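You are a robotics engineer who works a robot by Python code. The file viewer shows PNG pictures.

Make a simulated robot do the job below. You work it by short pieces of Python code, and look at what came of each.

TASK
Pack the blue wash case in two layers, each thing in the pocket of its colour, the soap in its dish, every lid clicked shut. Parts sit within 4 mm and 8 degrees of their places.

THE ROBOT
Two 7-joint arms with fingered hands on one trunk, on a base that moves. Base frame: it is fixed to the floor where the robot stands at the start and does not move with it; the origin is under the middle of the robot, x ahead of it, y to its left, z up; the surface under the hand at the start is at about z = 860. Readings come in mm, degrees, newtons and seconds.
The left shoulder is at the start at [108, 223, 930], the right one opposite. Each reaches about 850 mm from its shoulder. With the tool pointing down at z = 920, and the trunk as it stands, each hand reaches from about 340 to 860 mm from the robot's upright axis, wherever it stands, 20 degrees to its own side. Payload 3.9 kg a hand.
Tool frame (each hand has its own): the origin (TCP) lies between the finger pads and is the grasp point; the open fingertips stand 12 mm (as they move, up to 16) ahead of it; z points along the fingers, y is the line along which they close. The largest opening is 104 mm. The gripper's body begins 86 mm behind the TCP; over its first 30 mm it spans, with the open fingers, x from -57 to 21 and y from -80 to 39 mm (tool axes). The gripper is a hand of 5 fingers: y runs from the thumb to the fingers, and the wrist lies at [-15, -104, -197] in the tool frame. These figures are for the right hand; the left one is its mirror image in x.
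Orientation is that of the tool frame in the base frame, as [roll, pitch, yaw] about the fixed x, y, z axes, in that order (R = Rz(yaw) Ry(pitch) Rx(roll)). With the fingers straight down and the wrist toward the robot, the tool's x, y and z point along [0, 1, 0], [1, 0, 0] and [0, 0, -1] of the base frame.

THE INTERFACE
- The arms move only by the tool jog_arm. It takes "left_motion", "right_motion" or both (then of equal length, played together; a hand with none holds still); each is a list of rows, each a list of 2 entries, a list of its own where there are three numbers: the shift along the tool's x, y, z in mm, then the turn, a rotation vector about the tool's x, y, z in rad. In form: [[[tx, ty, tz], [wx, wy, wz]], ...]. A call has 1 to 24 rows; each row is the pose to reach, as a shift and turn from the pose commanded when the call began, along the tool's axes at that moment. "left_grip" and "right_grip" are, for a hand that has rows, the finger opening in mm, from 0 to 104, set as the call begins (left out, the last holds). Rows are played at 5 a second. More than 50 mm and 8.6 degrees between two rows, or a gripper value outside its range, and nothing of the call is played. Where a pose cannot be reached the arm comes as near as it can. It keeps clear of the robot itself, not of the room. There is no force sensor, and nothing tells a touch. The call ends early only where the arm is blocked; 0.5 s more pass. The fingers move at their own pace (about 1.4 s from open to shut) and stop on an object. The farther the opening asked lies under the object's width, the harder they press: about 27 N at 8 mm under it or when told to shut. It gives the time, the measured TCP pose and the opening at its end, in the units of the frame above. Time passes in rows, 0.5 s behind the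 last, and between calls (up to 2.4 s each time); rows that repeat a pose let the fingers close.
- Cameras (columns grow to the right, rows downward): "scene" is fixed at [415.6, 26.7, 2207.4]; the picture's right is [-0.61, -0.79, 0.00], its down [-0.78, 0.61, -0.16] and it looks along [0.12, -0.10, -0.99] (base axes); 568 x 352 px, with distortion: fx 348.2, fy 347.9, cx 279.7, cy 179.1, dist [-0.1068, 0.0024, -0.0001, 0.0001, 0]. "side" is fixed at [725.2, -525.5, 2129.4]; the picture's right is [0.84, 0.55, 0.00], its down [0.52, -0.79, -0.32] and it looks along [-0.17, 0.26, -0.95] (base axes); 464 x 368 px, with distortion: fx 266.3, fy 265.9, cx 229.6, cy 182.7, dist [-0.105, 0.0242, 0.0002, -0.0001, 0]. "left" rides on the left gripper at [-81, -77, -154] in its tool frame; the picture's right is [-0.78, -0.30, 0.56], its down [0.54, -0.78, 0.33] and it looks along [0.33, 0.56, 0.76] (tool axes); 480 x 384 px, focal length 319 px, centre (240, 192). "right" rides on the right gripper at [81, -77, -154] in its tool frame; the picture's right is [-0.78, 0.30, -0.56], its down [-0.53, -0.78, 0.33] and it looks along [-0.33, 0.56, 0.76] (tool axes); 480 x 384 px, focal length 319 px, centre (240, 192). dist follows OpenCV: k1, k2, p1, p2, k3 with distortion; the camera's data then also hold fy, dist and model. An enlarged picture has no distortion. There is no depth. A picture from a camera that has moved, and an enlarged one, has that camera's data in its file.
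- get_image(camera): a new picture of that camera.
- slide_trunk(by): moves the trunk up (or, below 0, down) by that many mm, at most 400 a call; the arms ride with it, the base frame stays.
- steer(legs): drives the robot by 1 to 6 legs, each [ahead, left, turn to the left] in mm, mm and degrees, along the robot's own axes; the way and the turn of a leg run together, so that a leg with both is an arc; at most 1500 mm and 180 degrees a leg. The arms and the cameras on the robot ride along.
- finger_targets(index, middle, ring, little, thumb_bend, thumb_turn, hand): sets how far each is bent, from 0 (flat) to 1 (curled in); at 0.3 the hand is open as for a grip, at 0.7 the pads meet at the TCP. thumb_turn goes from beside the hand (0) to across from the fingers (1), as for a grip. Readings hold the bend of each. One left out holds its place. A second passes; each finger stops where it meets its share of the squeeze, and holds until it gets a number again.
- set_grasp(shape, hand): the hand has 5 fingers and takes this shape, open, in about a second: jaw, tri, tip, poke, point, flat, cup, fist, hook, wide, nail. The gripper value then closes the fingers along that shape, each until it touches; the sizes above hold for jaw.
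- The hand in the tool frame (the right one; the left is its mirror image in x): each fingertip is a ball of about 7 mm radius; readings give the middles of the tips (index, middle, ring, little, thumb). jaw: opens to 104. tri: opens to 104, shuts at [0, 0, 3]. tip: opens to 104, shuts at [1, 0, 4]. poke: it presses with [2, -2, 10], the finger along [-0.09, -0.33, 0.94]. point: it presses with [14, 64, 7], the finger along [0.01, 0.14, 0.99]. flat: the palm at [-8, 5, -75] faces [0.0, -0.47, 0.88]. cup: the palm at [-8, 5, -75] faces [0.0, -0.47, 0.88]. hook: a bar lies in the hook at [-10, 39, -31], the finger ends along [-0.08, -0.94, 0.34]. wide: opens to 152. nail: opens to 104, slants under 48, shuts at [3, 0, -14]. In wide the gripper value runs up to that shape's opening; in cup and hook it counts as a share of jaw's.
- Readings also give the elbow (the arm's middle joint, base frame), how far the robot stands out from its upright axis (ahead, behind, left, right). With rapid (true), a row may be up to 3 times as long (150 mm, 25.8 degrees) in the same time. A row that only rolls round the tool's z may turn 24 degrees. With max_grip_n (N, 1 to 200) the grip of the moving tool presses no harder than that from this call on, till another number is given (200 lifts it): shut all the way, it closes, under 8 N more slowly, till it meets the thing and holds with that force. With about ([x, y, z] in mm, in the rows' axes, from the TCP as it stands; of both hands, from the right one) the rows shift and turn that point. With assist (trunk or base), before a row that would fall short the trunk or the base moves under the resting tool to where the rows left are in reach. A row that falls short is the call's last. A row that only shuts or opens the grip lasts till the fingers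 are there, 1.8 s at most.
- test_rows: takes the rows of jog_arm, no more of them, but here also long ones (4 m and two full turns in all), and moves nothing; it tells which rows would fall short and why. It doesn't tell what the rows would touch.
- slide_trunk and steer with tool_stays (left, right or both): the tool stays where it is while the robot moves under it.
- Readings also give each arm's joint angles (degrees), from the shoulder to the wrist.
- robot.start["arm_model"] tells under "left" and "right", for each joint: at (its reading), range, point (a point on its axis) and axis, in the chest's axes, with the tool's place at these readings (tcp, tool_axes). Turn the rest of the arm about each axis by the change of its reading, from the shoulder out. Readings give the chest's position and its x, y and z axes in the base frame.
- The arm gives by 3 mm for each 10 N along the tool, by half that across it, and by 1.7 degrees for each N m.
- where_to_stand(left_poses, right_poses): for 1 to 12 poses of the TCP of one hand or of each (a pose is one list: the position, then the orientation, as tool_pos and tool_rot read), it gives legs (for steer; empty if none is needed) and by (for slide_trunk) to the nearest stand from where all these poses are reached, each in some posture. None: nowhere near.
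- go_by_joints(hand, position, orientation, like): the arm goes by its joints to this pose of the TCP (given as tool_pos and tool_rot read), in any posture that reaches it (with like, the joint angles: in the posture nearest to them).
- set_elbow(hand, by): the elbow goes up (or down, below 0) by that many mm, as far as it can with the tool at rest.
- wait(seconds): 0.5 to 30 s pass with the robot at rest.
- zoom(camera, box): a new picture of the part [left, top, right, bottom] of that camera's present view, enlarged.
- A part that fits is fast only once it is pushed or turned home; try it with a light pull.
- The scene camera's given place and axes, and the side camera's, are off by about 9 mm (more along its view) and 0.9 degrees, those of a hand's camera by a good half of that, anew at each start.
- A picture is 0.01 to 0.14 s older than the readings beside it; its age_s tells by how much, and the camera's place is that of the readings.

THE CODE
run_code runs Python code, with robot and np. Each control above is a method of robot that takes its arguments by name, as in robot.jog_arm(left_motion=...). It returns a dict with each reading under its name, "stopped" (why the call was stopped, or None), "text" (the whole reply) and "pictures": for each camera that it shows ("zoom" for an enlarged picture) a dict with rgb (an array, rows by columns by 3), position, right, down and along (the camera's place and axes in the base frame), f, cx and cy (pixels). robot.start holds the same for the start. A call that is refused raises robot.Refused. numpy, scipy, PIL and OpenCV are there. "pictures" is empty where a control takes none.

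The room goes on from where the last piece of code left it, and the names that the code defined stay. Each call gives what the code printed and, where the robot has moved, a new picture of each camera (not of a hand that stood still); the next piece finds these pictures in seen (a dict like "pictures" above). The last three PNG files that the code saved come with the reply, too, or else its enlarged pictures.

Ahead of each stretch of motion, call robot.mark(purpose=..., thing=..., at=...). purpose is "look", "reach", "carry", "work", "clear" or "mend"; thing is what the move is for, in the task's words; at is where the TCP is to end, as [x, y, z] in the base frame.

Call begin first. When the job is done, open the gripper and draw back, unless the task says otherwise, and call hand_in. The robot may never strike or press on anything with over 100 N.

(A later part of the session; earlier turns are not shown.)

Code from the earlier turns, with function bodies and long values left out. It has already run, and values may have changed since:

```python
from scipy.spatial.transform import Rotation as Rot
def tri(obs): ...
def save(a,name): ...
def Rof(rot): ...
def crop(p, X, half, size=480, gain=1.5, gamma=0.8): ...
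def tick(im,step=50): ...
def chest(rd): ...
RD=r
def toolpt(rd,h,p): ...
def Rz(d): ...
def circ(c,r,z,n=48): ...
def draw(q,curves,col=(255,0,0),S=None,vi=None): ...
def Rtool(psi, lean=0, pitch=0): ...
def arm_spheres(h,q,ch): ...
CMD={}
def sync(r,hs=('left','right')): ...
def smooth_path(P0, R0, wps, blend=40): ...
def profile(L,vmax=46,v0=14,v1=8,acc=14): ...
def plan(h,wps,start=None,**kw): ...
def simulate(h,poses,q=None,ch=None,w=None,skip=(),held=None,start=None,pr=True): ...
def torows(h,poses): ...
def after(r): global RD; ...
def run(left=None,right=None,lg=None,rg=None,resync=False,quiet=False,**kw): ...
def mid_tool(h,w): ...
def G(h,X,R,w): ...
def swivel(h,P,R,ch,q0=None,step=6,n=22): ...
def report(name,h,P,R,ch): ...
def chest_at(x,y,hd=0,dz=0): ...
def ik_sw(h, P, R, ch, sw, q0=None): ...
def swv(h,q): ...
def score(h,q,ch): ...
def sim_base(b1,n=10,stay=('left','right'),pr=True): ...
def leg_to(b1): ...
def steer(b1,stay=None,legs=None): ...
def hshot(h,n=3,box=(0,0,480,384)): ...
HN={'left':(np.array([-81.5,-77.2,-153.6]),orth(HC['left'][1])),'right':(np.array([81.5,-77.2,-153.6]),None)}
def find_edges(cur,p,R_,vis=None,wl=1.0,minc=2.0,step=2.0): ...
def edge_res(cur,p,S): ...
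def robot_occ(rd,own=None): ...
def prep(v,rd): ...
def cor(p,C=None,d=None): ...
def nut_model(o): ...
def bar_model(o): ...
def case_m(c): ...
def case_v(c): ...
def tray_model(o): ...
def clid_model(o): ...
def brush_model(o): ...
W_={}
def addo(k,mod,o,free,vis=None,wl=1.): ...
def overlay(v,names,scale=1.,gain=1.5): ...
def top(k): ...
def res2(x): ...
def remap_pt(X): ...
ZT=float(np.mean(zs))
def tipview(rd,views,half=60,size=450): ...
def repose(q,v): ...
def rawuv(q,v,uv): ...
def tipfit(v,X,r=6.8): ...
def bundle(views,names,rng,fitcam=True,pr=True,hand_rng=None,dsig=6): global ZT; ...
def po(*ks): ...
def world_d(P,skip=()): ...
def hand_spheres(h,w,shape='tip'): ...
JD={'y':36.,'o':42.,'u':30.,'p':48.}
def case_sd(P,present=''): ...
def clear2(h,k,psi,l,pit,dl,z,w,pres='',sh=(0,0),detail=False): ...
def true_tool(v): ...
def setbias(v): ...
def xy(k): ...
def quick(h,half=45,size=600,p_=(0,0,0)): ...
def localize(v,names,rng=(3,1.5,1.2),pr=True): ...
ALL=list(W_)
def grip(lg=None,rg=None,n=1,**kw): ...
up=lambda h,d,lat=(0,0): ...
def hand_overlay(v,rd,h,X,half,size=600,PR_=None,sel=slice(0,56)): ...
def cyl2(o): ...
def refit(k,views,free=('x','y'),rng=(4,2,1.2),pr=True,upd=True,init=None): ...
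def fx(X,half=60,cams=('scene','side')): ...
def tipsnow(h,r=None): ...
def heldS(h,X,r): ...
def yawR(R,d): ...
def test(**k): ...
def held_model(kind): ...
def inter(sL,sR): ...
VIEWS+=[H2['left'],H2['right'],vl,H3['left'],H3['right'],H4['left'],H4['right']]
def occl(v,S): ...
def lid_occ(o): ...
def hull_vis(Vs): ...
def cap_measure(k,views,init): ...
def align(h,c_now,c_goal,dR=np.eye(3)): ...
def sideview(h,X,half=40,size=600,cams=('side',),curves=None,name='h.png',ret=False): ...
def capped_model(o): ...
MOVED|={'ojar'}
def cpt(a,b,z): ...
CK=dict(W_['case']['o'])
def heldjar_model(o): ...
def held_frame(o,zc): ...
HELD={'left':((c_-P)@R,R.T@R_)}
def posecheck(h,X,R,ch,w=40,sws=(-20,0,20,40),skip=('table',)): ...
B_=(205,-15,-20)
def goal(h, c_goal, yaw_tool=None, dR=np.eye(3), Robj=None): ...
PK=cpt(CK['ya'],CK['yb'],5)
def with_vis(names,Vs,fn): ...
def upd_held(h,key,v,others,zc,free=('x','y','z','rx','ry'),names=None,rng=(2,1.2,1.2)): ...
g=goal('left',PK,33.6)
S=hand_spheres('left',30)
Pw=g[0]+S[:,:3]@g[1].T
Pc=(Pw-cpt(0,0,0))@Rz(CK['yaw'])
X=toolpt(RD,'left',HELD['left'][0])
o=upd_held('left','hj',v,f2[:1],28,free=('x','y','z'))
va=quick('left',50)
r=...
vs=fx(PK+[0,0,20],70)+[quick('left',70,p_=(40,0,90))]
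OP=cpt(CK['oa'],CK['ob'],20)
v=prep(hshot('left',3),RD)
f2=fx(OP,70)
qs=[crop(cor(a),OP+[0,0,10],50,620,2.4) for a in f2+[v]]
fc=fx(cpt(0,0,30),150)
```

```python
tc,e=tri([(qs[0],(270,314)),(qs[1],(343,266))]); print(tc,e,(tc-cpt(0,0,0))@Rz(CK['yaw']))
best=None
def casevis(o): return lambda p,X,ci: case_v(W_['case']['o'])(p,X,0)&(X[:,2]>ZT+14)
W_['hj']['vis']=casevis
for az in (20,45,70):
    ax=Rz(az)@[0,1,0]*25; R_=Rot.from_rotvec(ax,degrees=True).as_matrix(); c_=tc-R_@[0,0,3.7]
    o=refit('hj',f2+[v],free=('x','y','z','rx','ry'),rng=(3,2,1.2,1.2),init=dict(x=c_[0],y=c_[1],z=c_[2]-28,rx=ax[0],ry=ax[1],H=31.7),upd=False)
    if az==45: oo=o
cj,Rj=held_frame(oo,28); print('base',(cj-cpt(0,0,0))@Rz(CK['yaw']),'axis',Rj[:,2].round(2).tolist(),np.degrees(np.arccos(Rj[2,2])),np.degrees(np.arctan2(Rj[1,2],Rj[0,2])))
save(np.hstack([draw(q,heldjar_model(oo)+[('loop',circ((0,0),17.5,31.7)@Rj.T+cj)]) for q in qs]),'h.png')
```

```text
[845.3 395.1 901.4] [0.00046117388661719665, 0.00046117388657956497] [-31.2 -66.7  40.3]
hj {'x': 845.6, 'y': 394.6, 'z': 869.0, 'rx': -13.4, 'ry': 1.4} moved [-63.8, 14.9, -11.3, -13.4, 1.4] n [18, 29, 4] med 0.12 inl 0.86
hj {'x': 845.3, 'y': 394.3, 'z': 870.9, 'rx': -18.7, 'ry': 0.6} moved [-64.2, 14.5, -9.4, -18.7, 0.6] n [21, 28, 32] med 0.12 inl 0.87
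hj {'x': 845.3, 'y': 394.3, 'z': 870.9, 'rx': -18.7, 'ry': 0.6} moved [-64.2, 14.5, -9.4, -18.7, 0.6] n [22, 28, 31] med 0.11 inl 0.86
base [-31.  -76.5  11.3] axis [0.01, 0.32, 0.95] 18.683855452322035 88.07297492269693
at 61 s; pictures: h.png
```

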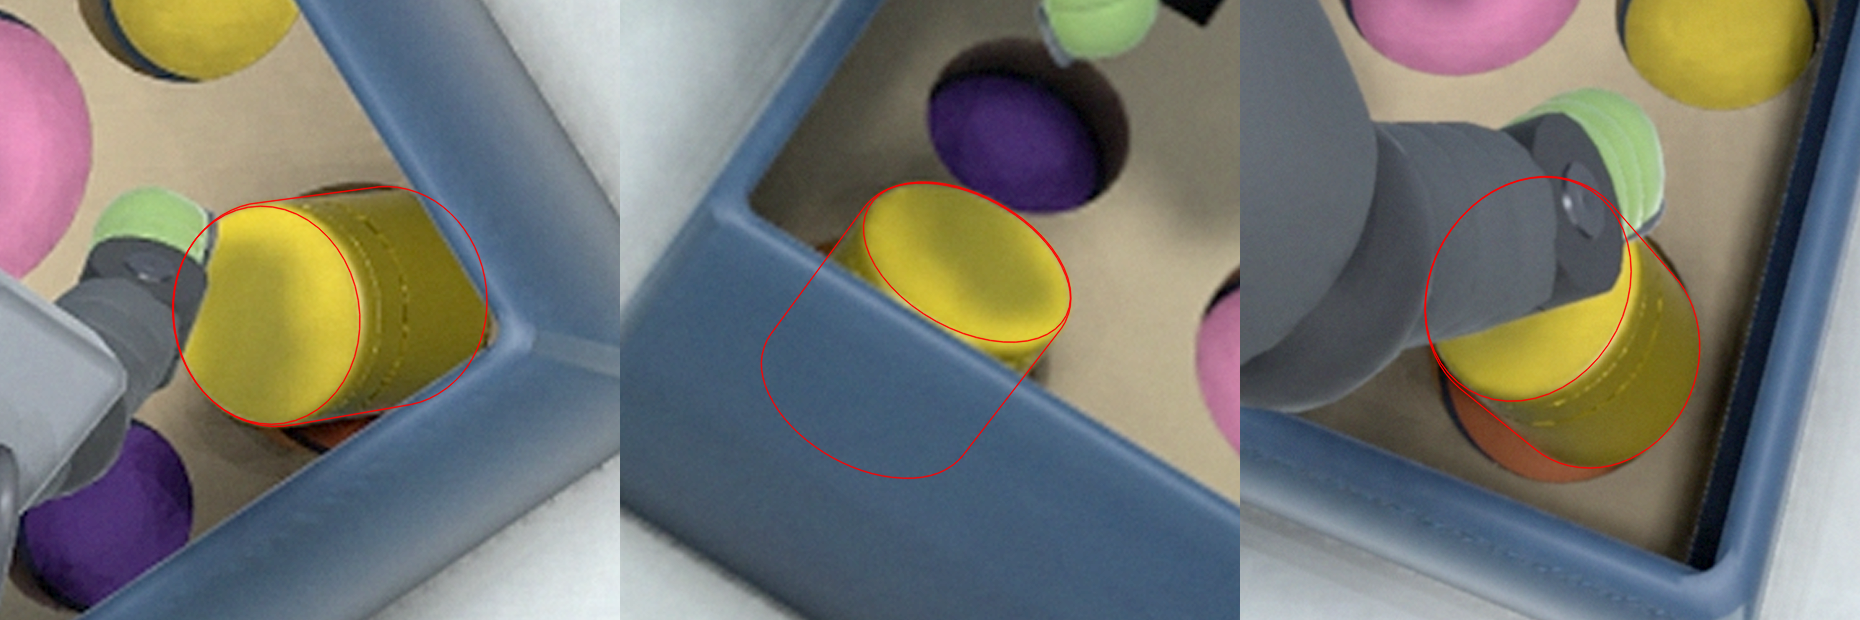

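```python
cjc=(cj-cpt(0,0,0))@Rz(CK['yaw']); Rjc=Rz(-CK['yaw'])@Rj@Rz(CK['yaw'])
def clr(h,base,Ro,psi,l,pit,dl,hz,w,pres='',dzs=(0,8,20)):
    R=Ro@Rtool(psi,l,pit); S=hand_spheres(h,w); mid=(S[0,:3]+S[13,:3])/2
    P=base+Ro@(Rz(psi)@[0,dl,hz])+(S[:,:3]-mid)@R.T
    return min((case_sd(P+[0,0,dz],pres)-S[:,3]).min() for dz in dzs)
YB=np.array([CK['ya'],CK['yb'],6.])
for l in (0,10,20,25,30,35,40):
    for pit in (-10,-5,0):
        hz=28-abs(np.sin(np.radians(pit)))*22
        a=max((round(float(clr('left',cjc,Rjc,ps,l,pit,1.5,hz,44)),1),ps) for ps in range(-60,100,4))
        b=max((round(float(clr('left',YB,np.eye(3),ps,l,pit,1.5,hz,41)),1),ps) for ps in range(20,70,2))
        print(l,pit,'pick',a,'place',b)
print([(l,max((round(float(clr('left',cjc,Rjc,ps,l,0,0,27,44)),1),ps) for ps in range(0,100,4))) for l in(-30,-20,-10,0)])
```

```text
0 -10 pick (-4.5, -60) place (-7.2, 28)
0 -5 pick (-1.0, -60) place (-8.5, 34)
0 0 pick (2.0, -60) place (-8.9, 40)
10 -10 pick (-0.5, -56) place (-3.0, 32)
10 -5 pick (3.6, -56) place (-3.9, 36)
10 0 pick (4.7, -52) place (-4.0, 42)
20 -10 pick (0.2, -48) place (-1.0, 32)
20 -5 pick (4.2, -48) place (-1.5, 34)
20 0 pick (5.7, -52) place (-1.7, 38)
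25 -10 pick (-7.9, 88) place (-0.5, 32)
25 -5 pick (4.3, -48) place (-0.8, 36)
25 0 pick (6.6, -48) place (-1.0, 38)
30 -10 pick (-9.0, 88) place (0.6, 34)
30 -5 pick (-3.7, -60) place (-0.1, 36)
30 0 pick (6.7, -48) place (-0.4, 36)
35 -10 pick (-10.0, 96) place (1.2, 34)
35 -5 pick (-8.8, 80) place (0.2, 36)
35 0 pick (-2.6, -56) place (0.2, 36)
40 -10 pick (-9.3, 88) place (-2.5, 28)
40 -5 pick (-9.4, 88) place (0.8, 34)
40 0 pick (-9.7, 76) place (0.2, 36)
[(-30, (0.3, 36)), (-20, (3.1, 44)), (-10, (2.7, 48)), (0, (-3.4, 44))]
at 61 s; pictures: none, as the robot has not moved
```

```python
def wp(Ro,base,psi,l,pit,dl,hz):
    Rc=Rz(CK['yaw']); return cpt(0,0,0)+Rc@(base+Ro@(Rz(psi)@[0,dl,hz])),Rc@Ro@Rtool(psi,l,pit)
for ps,l in((-48,30),(-52,25)):
    X,R_=wp(Rjc,cjc,ps,l,-1.2,2,27); print('wrist',G('left',X,R_,40)+R_@[15,-104,-197])
    for b in [B_,(250,40,-20),(270,60,-20),(270,80,-30)]: print(ps,l,b,posecheck('left',X,R_,chest_at(*b),44,sws=(-40,-20,0,20,40,60)))
X,R_=wp(Rjc,cjc,45,-17,-1.2,0,27); print(posecheck('left',X,R_,chest(RD),44))
PB=np.array([CK['pa']-4,CK['pb'],5.5])
for l in(-20,-15,-10):
    print(l,'pick',max((round(float(clr('left',cjc,Rjc,ps,l,p_,0,27,44)),1),ps,p_) for ps in range(20,80,2) for p_ in(-4,-1,2)),'set',[(ps,round(float(clr('left',PB,np.eye(3),ps,l,-1,0,27,44)),1)) for ps in range(40,91,10)])
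print('regrip',[(ps,round(float(clr('left',PB,np.eye(3),ps,32,-1,2.5,27,44)),1)) for ps in range(20,91,10)])
```

```text
wrist [ 869.8  594.  1003. ]
-48 30 (205, -15, -20) wallL  -28 | -99/-99 -99/-99 -99/-99 -99/-99 -99/-99 -99/-99
-48 30 (250, 40, -20) wallL  -28 | -99/-99 -99/-99 -99/-99 -99/-99 -99/-99 -99/-99
-48 30 (270, 60, -20) wallL  -28 | -99/-99 -99/-99 -99/-99 -99/-99 -99/-99 -99/-99
-48 30 (270, 80, -30) wallL  -28 |  12/-27  15/-27  17/-27  -1/-27 -20/-27 -39/-27
wrist [ 868.3  587.2 1015. ]
-52 25 (205, -15, -20) wallL  -21 | -99/-99 -99/-99 -99/-99 -99/-99 -99/-99 -99/-99
-52 25 (250, 40, -20) wallL  -21 | -99/-99 -99/-99 -99/-99 -99/-99 -99/-99 -99/-99
-52 25 (270, 60, -20) wallL  -21 | -99/-99 -99/-99 -99/-99 -99/-99 -99/-99 -99/-99
-52 25 (270, 80, -30) wallL  -21 |  14/-20  19/-20  19/-20   0/-20 -18/-20 -38/-20
caseN    2 |  37/116  45/119  34/119   1/119
-20 pick (4.0, 46, 2) set [(40, -11.7), (50, -9.7), (60, -6.5), (70, -3.8), (80, -0.4), (90, 4.5)]
-15 pick (4.6, 48, 2) set [(40, -9.2), (50, -6.7), (60, -3.2), (70, 0.7), (80, 4.6), (90, 9.5)]
-10 pick (3.5, 50, 2) set [(40, -6.9), (50, -3.7), (60, 0.3), (70, 5.1), (80, 9.5), (90, 10.3)]
regrip [(20, -1.0), (30, 3.8), (40, 8.8), (50, 10.2), (60, 6.1), (70, 1.4), (80, -2.5), (90, -6.6)]
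at 61 s; pictures: none, as the robot has not moved
```

```python
setbias(v)
X,RL=wp(Rjc,cjc,48,-15,1,0,27); PL=G('left',X,RL,40); ax=Rj[:,2]
pL=plan('left',[(PL+ax*18+[4,3,62],RL,25),(PL+ax*18,RL,10),(PL,RL)],v1=5,acc=10); sL=simulate('left',pL,w=44)
robot.mark(purpose='mend',thing='yellow jar',at=PL.tolist())
r=run(left=pL,lg=44); tipsnow('left'); print(X)
vs=sideview('left',X,45,500,cams=('scene','side'),curves=heldjar_model(oo))
```

```text
left rows 11 ikerr 0.2 jm 42 q [ 71.  67. -85.  63.  67. -66.  64.] elb [ 514.  423. 1195.] | hand-caseN 4@9, hand-caseR 4@10, hand-table 22@10, hand-caseF 49@10, hand-wallB 70@6
t 63.7 left [844.5, 394.8, 902.7] err [-1.5  0.4  1.5] [-0.3 -0.1 -0.2] w 43.3 q [ 72.  68. -86.  63.  68. -65.  64.] elb [ 514.  424. 1196.] chest z 1240.8
left tips [0.3, 29.8, 3.7] [0.0, -30.5, 3.4] sep 60.3 mid [843.4 394.2 899.4] h [30.6 46. ]
[845.3 394.  898. ]
at 64 s; pictures: scene, left, side, h.png
```

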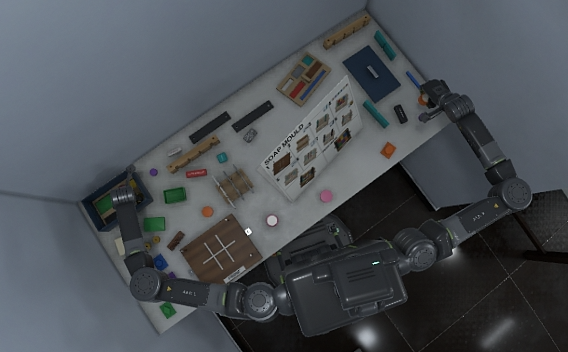

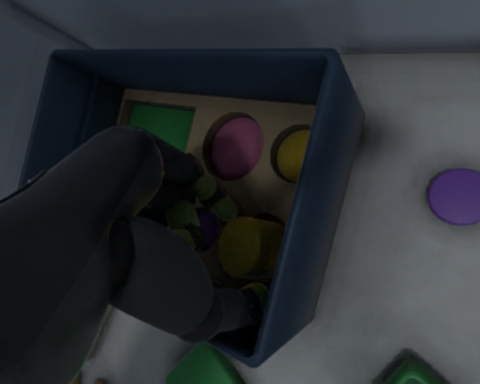

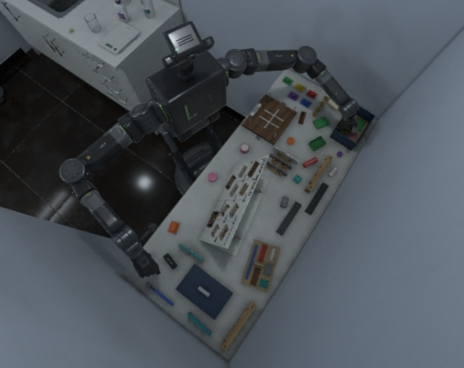

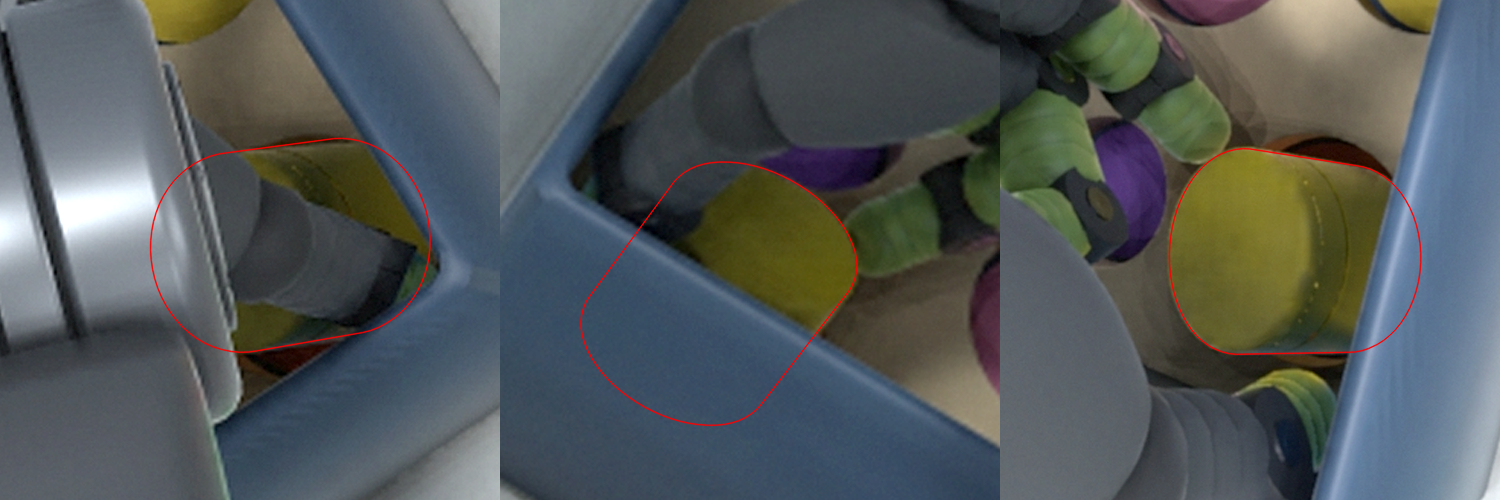

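```python
r=run(left=[(CMD['left'][0]+[1.2,0,-1.2],CMD['left'][1])]); r=grip(lg=18); tipsnow('left')
P,R=np.array(r['left_tool_pos']),Rof(r['left_tool_rot']); HELD['left']=((cj-P)@R,R.T@Rj); W_['hj']['vis']=None
TS=np.array([683.,292.,ZT]); g=goal('left',TS,20)
pL=plan('left',[(CMD['left'][0]+ax*25,CMD['left'][1],12),(CMD['left'][0]+ax*25+[5,0,75],CMD['left'][1],30),(g[0]+[20,10,125],g[1],60),(g[0]+[0,0,25],g[1])],v0=5,acc=10); sL=simulate('left',pL,w=32)
r=run(left=pL); tipsnow('left')
def seed(h,key,zc):
    P,R=np.array(RD[h+'_tool_pos']),Rof(RD[h+'_tool_rot']); t_,Rr=HELD[h]; c_=P+R@t_; Ro=R@Rr; zax=Ro[:,2]; rv=np.cross([0,0,1.],zax); n=np.linalg.norm(rv); rv=rv/max(n,1e-9)*np.degrees(np.arcsin(min(1,n)))
    Rt=Rot.from_rotvec(rv,degrees=True).as_matrix(); Y=Rt.T@Ro; cc=c_+Ro@[0,0,zc]
    W_[key]['o'].update(x=cc[0],y=cc[1],z=cc[2]-zc,rx=rv[0],ry=rv[1],yaw=np.degrees(np.arctan2(Y[1,0],Y[0,0]))); return c_
X=seed('left','hj',28); v=prep(hshot('left',2),RD); f2=fx(X+[0,0,15],50)
o=upd_held('left','hj',v,f2[1:],28,rng=(3,1.5,1.2))
save(np.hstack([draw(crop(cor(a),X+[0,0,10],45,500,2),heldjar_model(o)) for a in f2+[v]]),'h.png')
```

```text
t 64.3 left [846.0, 395.0, 899.3] err [-1.2  0.6 -0.7] [-0.3 -0.1 -0.2] w 43.3 q [ 72.  67. -86.  63.  68. -65.  64.] elb [ 515.  424. 1197.] chest z 1240.8
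t 65.6 left [846.2, 394.9, 899.6] err [-1.   0.5 -0.4] [-0.3 -0.1 -0.2] w 30.2 q [ 72.  67. -86.  63.  68. -65.  64.] elb [ 515.  424. 1197.] chest z 1240.8
left tips [0.1, 22.6, 3.7] [0.1, -21.1, 2.8] sep 43.7 mid [846.  395.  896.3] h [29.3 41.1]
left rows 13 ikerr 0.2 jm 21 q [ 71.  81. -95. 122.  36. -83.  87.] elb [ 458.  470. 1215.] | hand-caseR 8@0, hand-caseN 9@1, hand-table 24@0, hand-caseF 49@0, hand-wallB 68@3
t 68.6 left [681.8, 293.2, 915.2] err [-2.2  1.2  0.3] [-0.2  0.   0.2] w 31.0 q [ 71.  81. -95. 122.  37. -83.  87.] elb [ 455.  467. 1215.] chest z 1238.6
left tips [-0.9, 21.3, 4.1] [0.1, -21.1, 2.8] sep 42.4 mid [681.7 293.7 911.8] h [49.5 51.9]
left loc ['dish', 'paste', 'comb', 'olid', 'ulid', 'case', 'tR', 'tB'] n 633 med 0.18 true [681.9 292.7 915.6] -cmd [-2.1  0.8  0.7] [-0.2  0.   0.3] -read [ 0.1 -0.5  0.4]
hj {'x': 682.9, 'y': 291.9, 'z': 886.3, 'rx': 3.0, 'ry': 3.7} moved [np.float64(2.1), np.float64(-1.4), np.float64(-0.1), np.float64(3.2), np.float64(3.7)] n [43, 61] med 0.10 inl 0.98
held in tool [-6.6  0.1 28.4] was [-7.  -0.3 28. ]
at 69 s; pictures: scene, left, side, h.png
```

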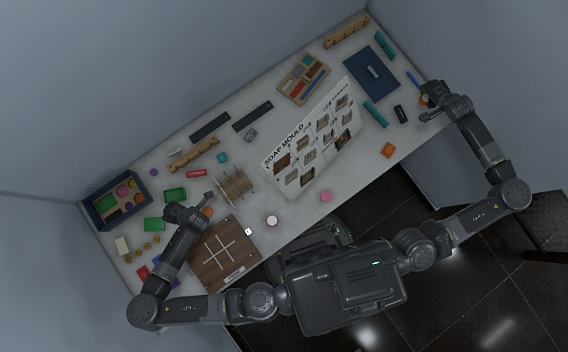

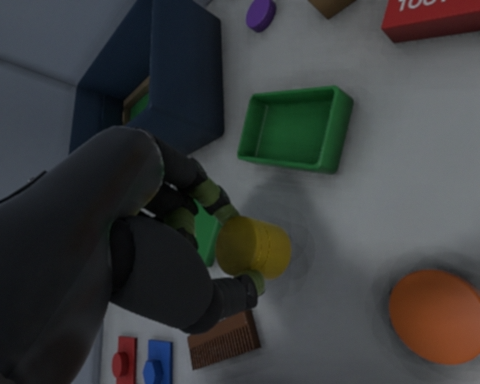

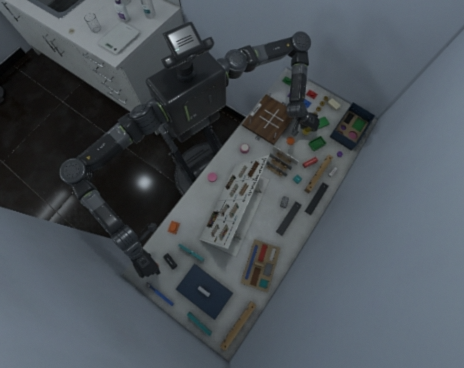

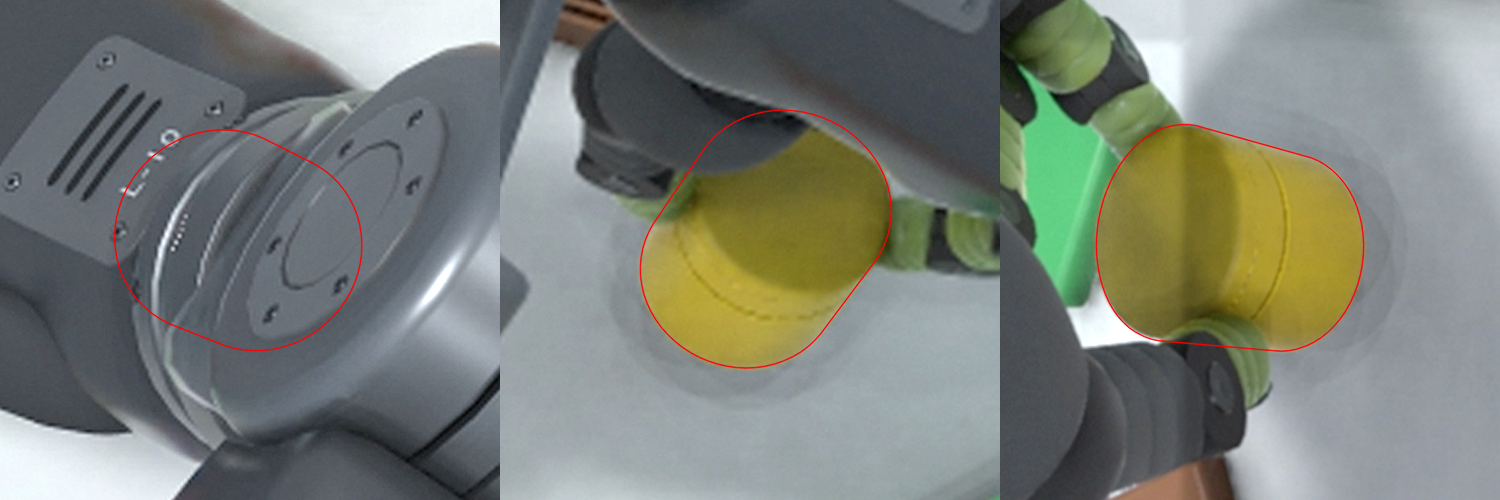

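```python
print(sorted([(round(float(clr('left',YB,np.eye(3),ps,33,-6,2.5,25.8,41)),1),ps) for ps in range(28,44)])[-3:])
g=goal('left',TS+[0,0,-.3],20)
r=run(left=plan('left',[g],v0=8,v1=3,acc=4))
r=grip(lg=45); tipsnow('left')
RL=Rtool(30,33,-7.2); X=TS+Rz(30)@[0,2.5,25.8]; PL=G('left',X,RL,36)
Rm=Rtool(25,9,-4); pL=plan('left',[(G('left',TS+[0,0,29],Rm,36),Rm,100),(PL,RL)],v1=10); sL=simulate('left',pL,w=45)
r=run(left=pL); tipsnow('left')
v=prep(hshot('left',2),RD); f2=fx(TS+[0,0,20],50); W_['capd']['o'].update(x=TS[0],y=TS[1],H=31.7)
P,R=with_vis(ALL,[capped_model(W_['capd']['o'])[0][1]],lambda:localize(v,[k for k in ALL if k not in MOVED])); o=refit('capd',f2+[v],free=('x','y','H'),rng=(3,1.5,1.2))
print('mid rel jar',(P+R@mid_tool('left',36)-[o['x'],o['y'],ZT])@Rz(30))
save(np.hstack([draw(crop(cor(a),TS+[0,0,20],45,500,2),capped_model(o)) for a in f2+[v]]),'h.png')
```

```text
[(0.8, 34), (1.0, 36), (1.3, 35)]
t 70.6 left [681.7, 293.0, 890.8] err [-0.2  0.1  0.9] [ 0.2 -0.2 -0.4] w 30.9 q [ 67.  82. -97. 122.  29. -76.  94.] elb [ 446.  474. 1213.] chest z 1238.6
t 72.1 left [683.0, 291.8, 888.7] err [ 1.1 -1.1 -1.2] [ 0.2 -0.2 -0.4] w 44.5 q [ 67.  82. -97. 122.  29. -76.  94.] elb [ 450.  472. 1209.] chest z 1238.6
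left tips [-0.4, 28.9, 4.7] [-1.1, -30.5, 2.5] sep 59.4 mid [682.4 291.5 885. ] h [23.7 24.2]
left rows 9 ikerr 0.1 jm 15 q [  61.   97. -110.  122.  -19.  -40.  157.] elb [ 374.  505. 1243.] | hand-pin3 2@8, hand-table 15@8, arm-pin3 40@8, hand-mould 52@8, hand-nuts 57@8
t 74.3 left [681.0, 295.5, 888.7] err [ 0.4 -0.  -0.9] [ 0.3 -0.3 -0.6] w 44.5 q [  59.   97. -108.  122.  -20.  -40.  158.] elb [ 376.  509. 1243.] chest z 1238.7
left tips [-0.4, 28.9, 4.7] [-1.1, -30.5, 2.5] sep 59.4 mid [681.9 293.  886. ] h [27.8 22.1]
left loc ['dish', 'soap', 'paste', 'comb', 'olid', 'ulid', 'case'] n 567 med 0.17 true [680.2 296.1 889.9] -cmd [-0.4  0.5  0.3] [ 0.3 -0.  -0.5] -read [-0.8  0.6  1.2]
capd {'x': 683.2, 'y': 292.8, 'H': 31.8} moved [np.float64(0.2), np.float64(0.8), 0.1] n [60, 70, 55] med 0.11 inl 0.89
mid rel jar [-0.6  2.6 26.1]
at 74 s; pictures: scene, left, side, h.png
```

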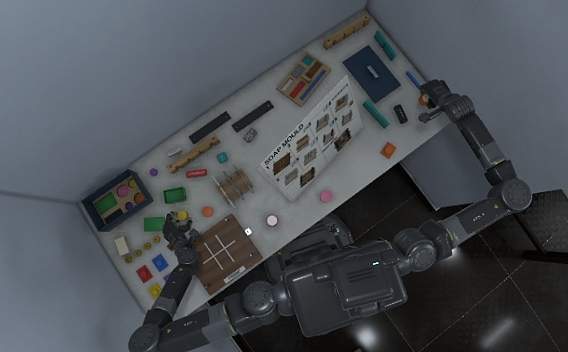

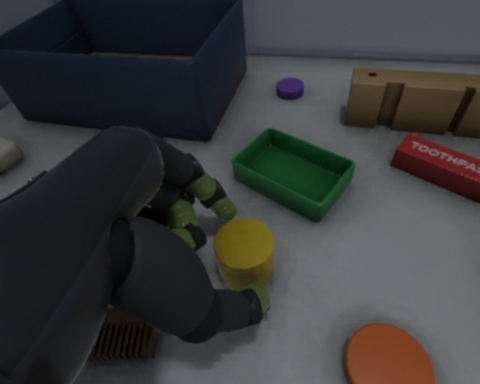

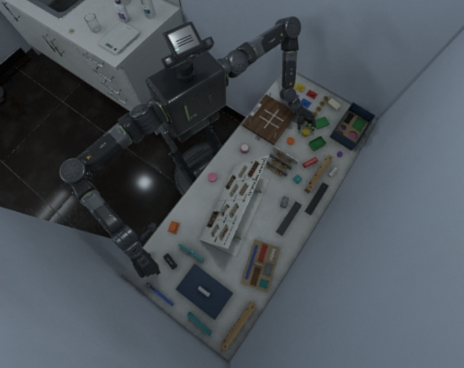

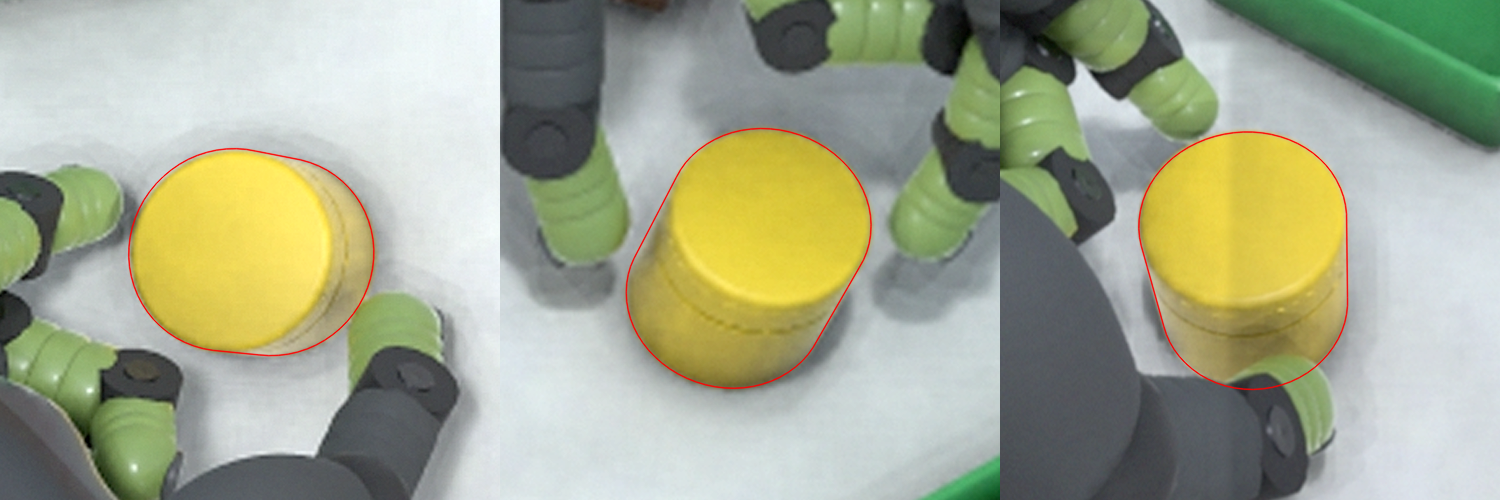

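```python
def go(left=None,right=None,lg=None,rg=None,minc=8,skip=('table',),dry=False,**kw):
    ss={}
    for h,p,w in(('left',left,lg),('right',right,rg)):
        if p is not None: ss[h]=simulate(h,p,w=max(w or 0,RD[h+'_gripper_width']),skip=skip)
    bad=[(h,k,round(v[0]),v[1]) for h,s_ in ss.items() for k,v in s_['best'].items() if v[0]<minc and v[1]>0]+[(h,'ik',s_['err']) for h,s_ in ss.items() if s_['err']>2]
    oth={h:{'S':[np.vstack([arm_spheres(h,RD[h+'_joint angles'],chest(RD))[0],np.c_[toolpt(RD,h,[0,0,0])+hand_spheres(h,60)[:,:3]@Rof(RD[h+'_tool_rot']).T,hand_spheres(h,60)[:,3]]])]} for h in HN}; oth.update(ss)
    d=inter(oth['left'],oth['right'])
    if d<25: bad.append(('arms',d))
    if bad or dry: print('NOT RUN',bad); 
    if bad: raise RuntimeError('guard')
    if dry: return None
    return run(left=left,right=right,lg=lg,rg=rg,**kw)
setbias(v); r=grip(lg=18); tipsnow('left')
P,R=CMD['left']; HELD['left']=((np.array([o['x'],o['y'],ZT])-P)@R,R.T)
g=goal('left',PK,31.6)
robot.mark(purpose='carry',thing='yellow jar',at=g[0].tolist())
r=go(left=plan('left',[up('left',120,(10,0))+(70,),(g[0]+[-12,8,115],g[1],50),(g[0]+[-3,3,45],g[1])],v0=5,acc=10,v1=8)); tipsnow('left')
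X=seed('left','hj',28); v=prep(hshot('left',3),RD); f2=fx(X+[0,0,15],60); W_['hj']['vis']=casevis
o=upd_held('left','hj',v,f2,28,rng=(2.5,1.5,1.2))
g=goal('left',PK,31.6)
def hand_clear(h,g,w,pres=''):
    S=hand_spheres(h,w); Pc=(g[0]+S[:,:3]@g[1].T-cpt(0,0,0))@Rz(CK['yaw']); d=case_sd(Pc,pres)-S[:,3]; print('clear',d[[0,4,8,13,17,21]].round(1),d[26:].min().round(1)); return d.min()
hand_clear('left',g,41)
save(np.hstack([draw(crop(cor(a),X+[0,0,10],50,500,2),heldjar_model(o)) for a in f2+[v]]),'h.png')
```

```text
t 76.3 left [681.4, 295.3, 889.1] err [ 1.2 -0.8 -0.8] [ 0.  -0.2  0.2] w 28.7 q [  59.   97. -108.  122.  -19.  -40.  157.] elb [ 376.  509. 1243.] chest z 1238.7
left tips [0.4, 19.5, 4.0] [-0.2, -23.2, 2.7] sep 42.7 mid [681.  293.1 886. ] h [27.  22.9]
left rows 13 ikerr 0.1 jm 15 q [ 50.  78. -69.  73.  57. -19.  79.] elb [ 455.  466. 1189.] | hand-pin3 5@0, hand-caseF 11@12, hand-caseR 12@12, arm-pin3 42@0, hand-caseN 46@12
t 80.0 left [904.6, 386.2, 939.4] err [ 1.2  0.3 -0.5] [ 0.  -0.2  0.1] w 28.0 q [ 55.  78. -76.  73.  55. -17.  82.] elb [ 457.  464. 1195.] chest z 1241.4
left tips [0.4, 19.5, 4.0] [-0.9, -22.7, 3.1] sep 42.2 mid [904.7 383.7 936.4] h [77.3 73.3]
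left loc ['ulid', 'case'] n 265 med 0.09 true [904.9 386.3 940.4] -cmd [1.5 0.4 0.4] [-0.  -0.3  0.2] -read [0.3 0.1 1. ]
hj {'x': 908.1, 'y': 380.5, 'z': 912.5, 'rx': 3.4, 'ry': -3.2} moved [np.float64(0.3), np.float64(-2.5), np.float64(2.0), np.float64(3.3), np.float64(-3.1)] n [38, 39, 53] med 0.11 inl 0.93
held in tool [10.  -1.8 26.6] was [11.9 -2.7 26.6]
clear [ 4.2  1.6  4.4  3.5  6.2 19.8] 12.5
at 80 s; pictures: scene, left, side, h.png
```

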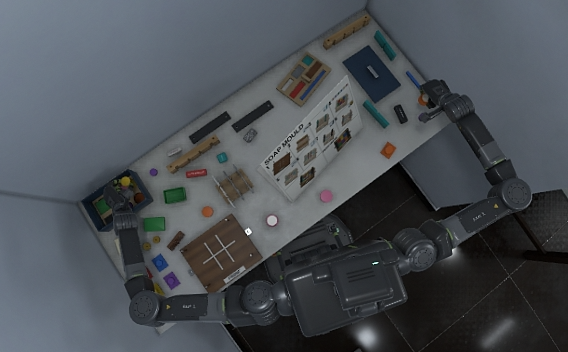

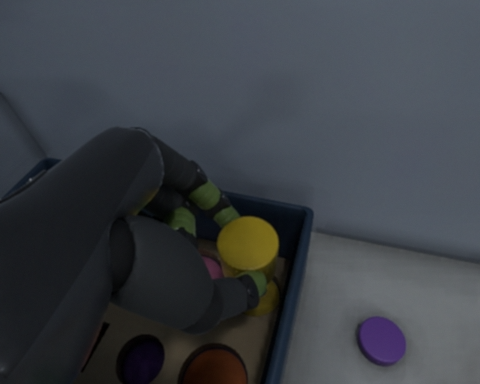

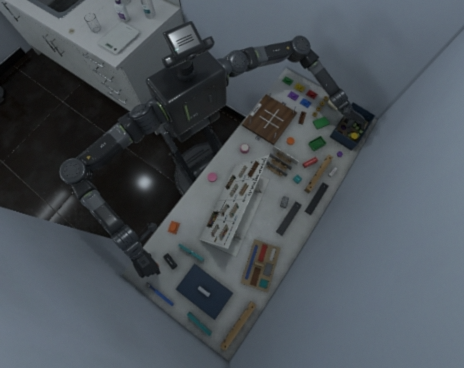

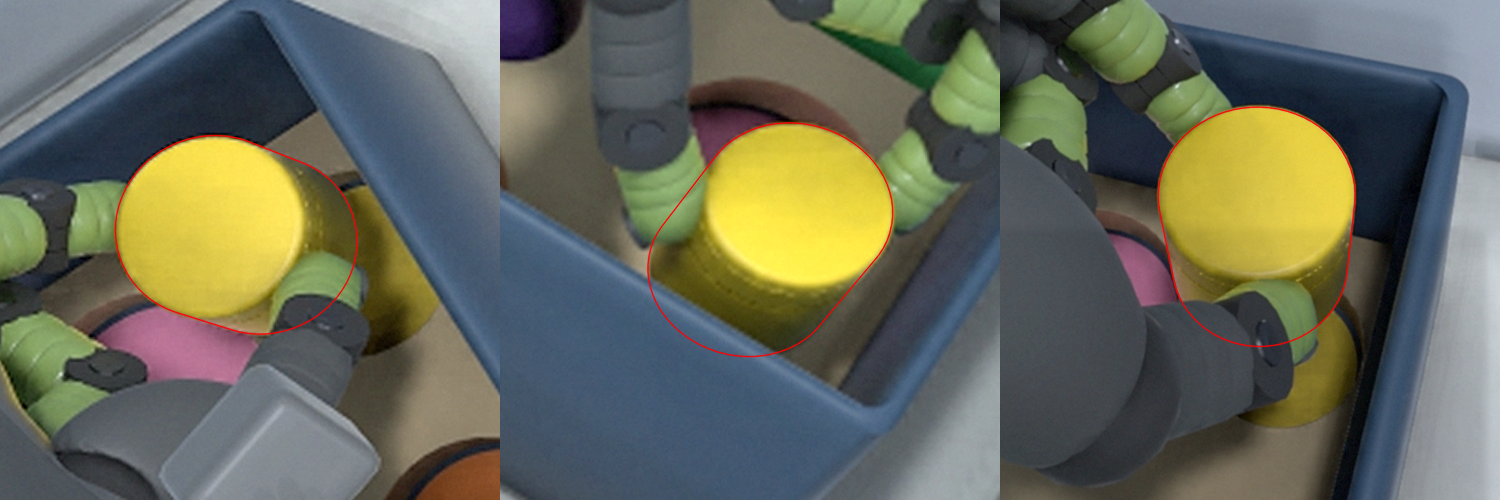

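```python
def insert(h,key,zc,target,gfun,mouth=13,tol=1.1,others=(0,),press=0.0):
    g=gfun(); r=run(**{h:plan(h,[(g[0]+[0,0,mouth+12],g[1],10),(g[0]+[0,0,mouth],g[1])],v0=10,v1=4,acc=5,vmax=14)})
    X=seed(h,key,zc); v=prep(hshot(h,2),RD); f2=fx(X+[0,0,10],60)
    o=upd_held(h,key,v,[f2[i] for i in others],zc,free=('x','y','z'))
    off=held_frame(o,zc)[0]-target; print('off target',off); insert.v=(f2+[v],o,X)
    return off
off=insert('left','hj',28,PK,lambda:goal('left',PK,33))
if np.linalg.norm(off[:2])<3:
    g=goal('left',PK+[0,0,.3],33); pL=[(g[0]+[0,0,z_],g[1]) for z_ in(11.5,8,4,1.5,0)]
    r=run(left=pL); tipsnow('left')
    if abs(r['left_tool_pos'][2]-CMD['left'][0][2])<3.5:
        robot.mark(purpose='clear',thing='yellow jar',at=(CMD['left'][0]+[-20,25,90]).tolist())
        r=grip(lg=42); tipsnow('left')
vs=sideview('left',PK+[0,0,25],45,600,cams=('scene',),curves=capped_model(dict(x=PK[0],y=PK[1],z=PK[2],d=36,H=31.7)))
```

```text
t 81.5 left [905.7, 383.7, 905.7] err [-0.6 -1.7 -1.1] [-0.1  0.   0.1] w 28.0 q [ 54.  75. -78.  66.  68. -15.  73.] elb [ 472.  456. 1182.] chest z 1241.4
left loc ['ulid', 'case'] n 279 med 0.10 true [905.8 386.  906.3] -cmd [-0.4  0.6 -0.5] [-0.4 -0.1 -0. ] -read [0.1 2.3 0.6]
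hj {'x': 908.5, 'y': 380.1, 'z': 879.5} moved [np.float64(-0.5), np.float64(2.1), np.float64(1.5)] n [21, 50] med 0.19 inl 0.95
held in tool [ 9.8 -2.4 25.7] was [10.  -1.8 26.6]
off target [-1.   0.3 13.4]
t 82.8 left [906.3, 383.5, 892.4] err [-0.5 -2.2 -0.8] [0.2 0.1 0.1] w 28.1 q [ 53.  74. -79.  65.  68. -14.  74.] elb [ 476.  451. 1176.] chest z 1241.4
left tips [0.4, 19.5, 4.0] [-0.9, -22.7, 3.1] sep 42.2 mid [906.3 380.9 889.5] h [28.8 28.1]
t 84.3 left [906.6, 383.7, 892.2] err [-0.2 -2.  -1. ] [0.2 0.1 0.1] w 41.6 q [ 53.  74. -79.  65.  68. -14.  74.] elb [ 476.  451. 1176.] chest z 1241.4
left tips [0.3, 28.3, 4.1] [0.3, -29.5, 3.7] sep 57.8 mid [907.3 381.8 888.8] h [29.1 26.4]
at 84 s; pictures: scene, left, side, h.png
```

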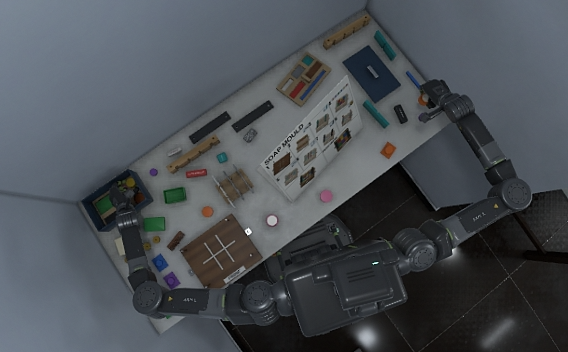

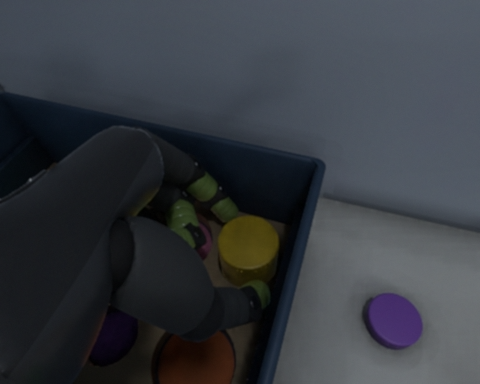

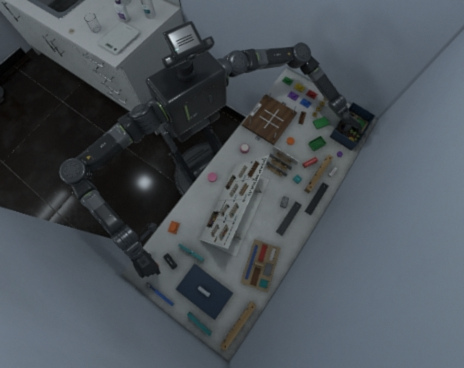

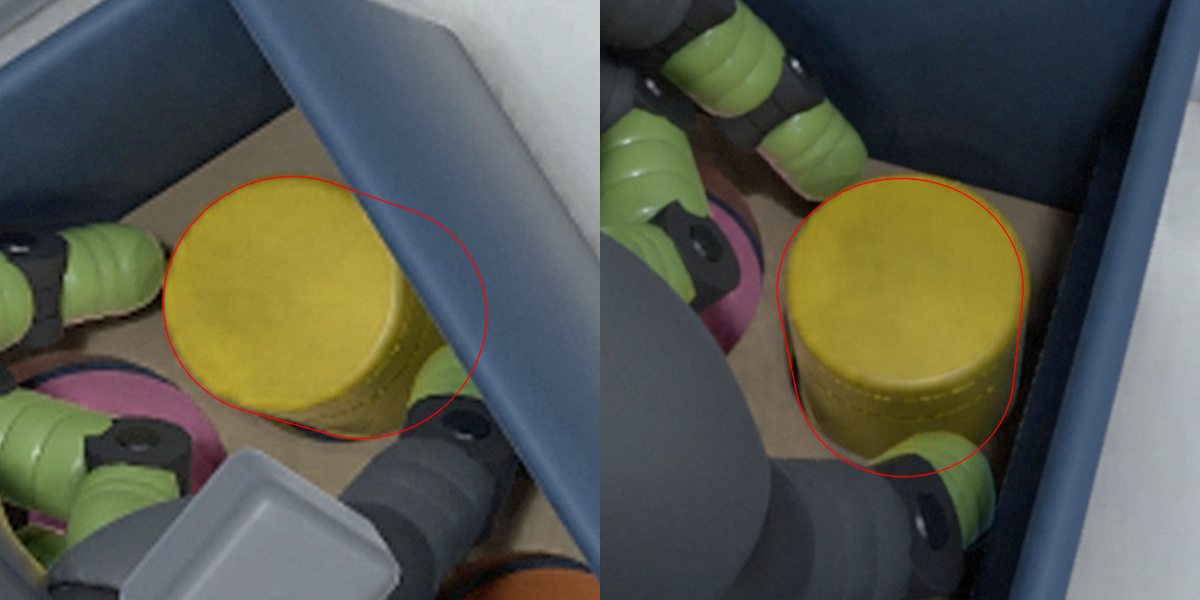

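```python
lat=(Rz(33)@[0,1,0])[:2]
RL=Rtool(-10,0,-1.2); PL=G('left',np.r_[xy('olid'),ZT+7.8],RL,42)
pL=plan('left',[up('left',8,lat*6)+(6,),up('left',60,lat*24)+(30,),up('left',120,lat*22+[-30,-10])+(50,),(PL+[20,15,130],RL,70),(PL+[0,0,35],RL)],v0=5,acc=10,v1=8)
simulate('left',pL[:7],w=42,skip=('table',))
robot.mark(purpose='reach',thing='orange lid',at=PL.tolist())
r=go(left=pL[:7],minc=0,quiet=True); r=go(left=pL[7:],lg=52)
v=prep(hshot('left',2),RD); localize(v,[k for k in ALL if k not in MOVED]); setbias(v); refit('olid',[v],upd=False)
fc=fx(PK+[0,0,20],70); W_['capd']['o'].update(x=PK[0],y=PK[1],z=PK[2]); W_['capd']['vis']=casevis; o=refit('capd',fc,free=('x','y','H'),rng=(2,1.2)); W_['capd']['vis']=None
save(np.hstack([draw(crop(cor(a),PK+[0,0,20],60,500,2),capped_model(o)) for a in fc]+[overlay(v,['olid'],500/v['rgb'].shape[0])[:500]]),'h.png')
```

```text
left rows 7 ikerr 0.1 jm 42 q [ 60.  96. -75. 102.  61. -32.  72.] elb [ 387.  502. 1252.] | hand-caseF 2@0, hand-caseR 9@0, hand-caseN 13@0, hand-wallB 40@0, arm-caseN 65@0
left rows 7 ikerr 0.1 jm 42 q [ 60.  96. -75. 102.  61. -32.  72.] elb [ 387.  502. 1252.] | hand-caseF 3@0, hand-caseR 9@0, hand-caseN 13@0, hand-wallB 40@0, arm-caseN 65@0
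left rows 9 ikerr 0.2 jm 9 q [ 48.  89. -80. 133.  25. -53.  80.] elb [ 413.  492. 1227.] | hand-mould 28@8, hand-pin1 49@8, arm-wallL 62@2, hand-caseR 62@0, hand-caseN 63@0
t 89.7 left [638.2, 207.8, 906.4] err [ 0.4 -2.2 -0.8] [0.1 0.1 0.1] w 50.0 q [ 45.  89. -77. 133.  25. -53.  79.] elb [ 411.  492. 1225.] chest z 1240.7
left loc ['dishlid', 'paste', 'floss', 'comb', 'olid', 'case'] n 280 med 0.16 true [638.3 208.5 906.5] -cmd [ 0.4 -1.5 -0.6] [ 0.1  0.1 -0. ] -read [0.1 0.7 0.1]
olid {'x': 637.9, 'y': 210.1} moved [-0.0, 0.1] n [56] med 0.18 inl 0.98
capd {'x': 909.8, 'y': 379.4, 'H': 31.8} moved [np.float64(0.2), np.float64(-0.3), -0.0] n [31, 18] med 0.09 inl 1.00
at 90 s; pictures: scene, left, side, h.png
```

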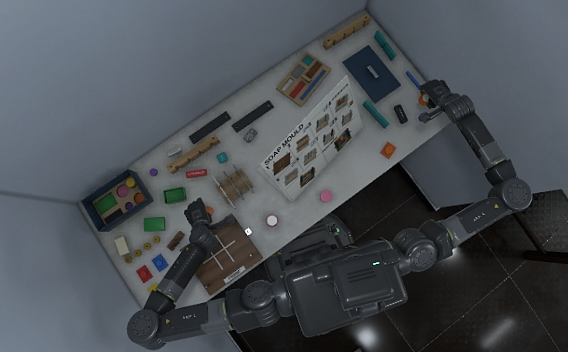

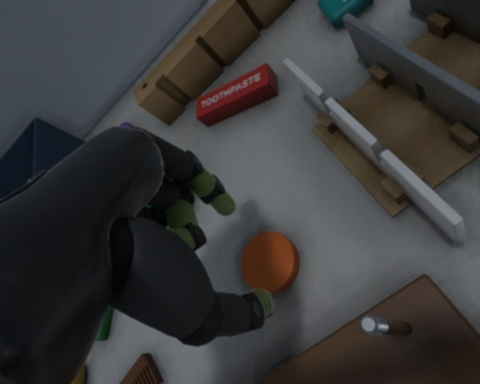

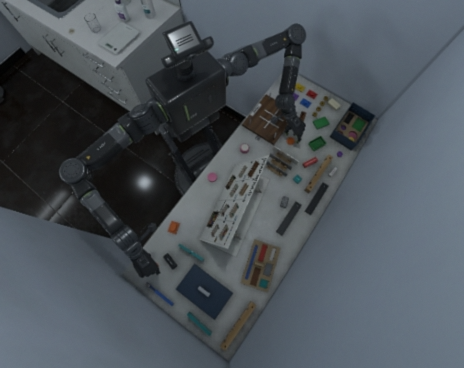

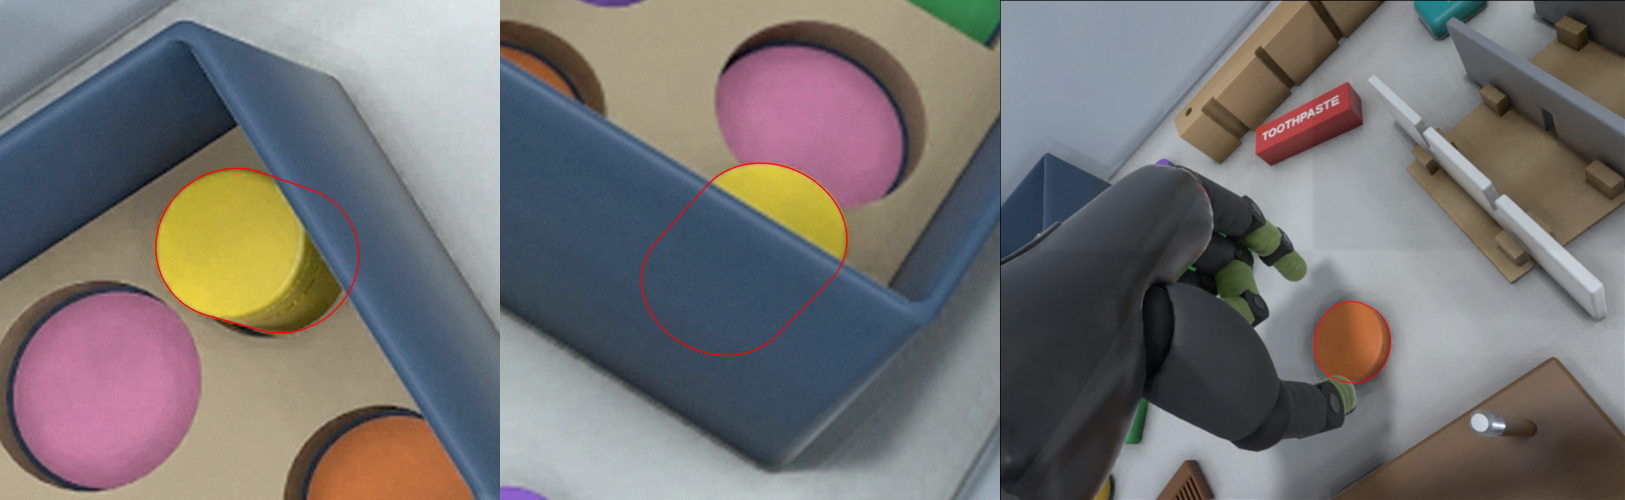

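```python
PL=G('left',np.r_[xy('olid'),ZT+7.6],RL,42)
r=run(left=plan('left',[(PL,RL)],v0=10,v1=4,acc=4)); tipsnow('left')
r=grip(lg=24,max_grip_n=20); tipsnow('left')
P,R=CMD['left']; HELD['left']=((np.r_[xy('olid'),ZT]-P)@R,R.T); MOVED.add('olid')
for k,pres in(('o','y'),('p','yo'),('u','yop')):
    base=np.array([CK[k+'a'],CK[k+'b'],6.]); d=JD[k]
    for l in(-15,0,15,25):
        row=[]
        for pit in(-10,-5,0,5,10,14):
            hz=28-abs(np.sin(np.radians(pit)))*(d/2+4)
            row.append((pit,)+max((round(float(clr('left',base,np.eye(3),ps,l,pit-1.2,0,hz,d+5,pres)),1),ps) for ps in range(0,74,3)))
        print(k,l,row)
```

```text
t 91.0 left [637.7, 213.1, 871.7] err [-0.1  3.1 -0.3] [0.  0.1 0.1] w 50.1 q [ 41.  86. -79. 129.  18. -51.  83.] elb [ 421.  486. 1212.] chest z 1240.2
left tips [-0.4, 33.5, 4.2] [-0.8, -34.2, 3.4] sep 67.7 mid [637.3 212.6 867.9] h [7.1 6.6]
t 92.3 left [637.6, 213.0, 871.6] err [-0.2  3.  -0.4] [0.1 0.1 0.1] w 36.2 q [ 41.  86. -79. 129.  18. -51.  84.] elb [ 421.  486. 1212.] chest z 1240.2
left tips [-3.0, 25.0, 4.2] [-0.3, -24.7, 2.1] sep 49.8 mid [637.5 211.3 868.5] h [6.8 8. ]
o -15 [(-10, -9.4, 12), (-5, -9.5, 63), (0, -7.1, 30), (5, -5.0, 30), (10, -2.9, 30), (14, -1.5, 30)]
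o 0 [(-10, -9.3, 15), (-5, -8.2, 45), (0, -5.3, 45), (5, -2.2, 45), (10, 0.6, 45), (14, -1.5, 51)]
o 15 [(-10, -9.1, 21), (-5, -9.2, 18), (0, -8.7, 66), (5, -7.8, 63), (10, -7.1, 66), (14, -5.1, 42)]
o 25 [(-10, -9.4, 27), (-5, -9.2, 24), (0, -9.3, 15), (5, -9.8, 27), (10, -9.7, 60), (14, -9.3, 0)]
p -15 [(-10, -4.0, 60), (-5, -4.4, 63), (0, -3.8, 69), (5, -5.3, 72), (10, -7.7, 72), (14, -9.2, 72)]
p 0 [(-10, 0.8, 60), (-5, 3.1, 57), (0, 2.9, 60), (5, 1.3, 63), (10, 0.2, 63), (14, -2.9, 72)]
p 15 [(-10, 0.8, 63), (-5, 6.2, 54), (0, 6.1, 54), (5, 5.9, 57), (10, 1.4, 63), (14, -2.9, 72)]
p 25 [(-10, 0.8, 66), (-5, 5.4, 57), (0, 7.8, 54), (5, 6.8, 54), (10, 1.4, 63), (14, -2.8, 72)]
u -15 [(-10, -0.0, 51), (-5, 2.0, 51), (0, 4.1, 51), (5, 4.8, 51), (10, 4.3, 54), (14, 1.3, 63)]
u 0 [(-10, -4.6, 66), (-5, -3.9, 69), (0, -3.1, 72), (5, -2.9, 45), (10, -0.6, 45), (14, 1.3, 45)]
u 15 [(-10, -9.6, 9), (-5, -9.6, 69), (0, -9.3, 57), (5, -9.4, 63), (10, -8.5, 39), (14, -6.4, 39)]
u 25 [(-10, -9.4, 12), (-5, -9.6, 33), (0, -9.6, 24), (5, -10.3, 33), (10, -10.3, 72), (14, -7.6, 0)]
at 92 s; pictures: scene, left, side
```

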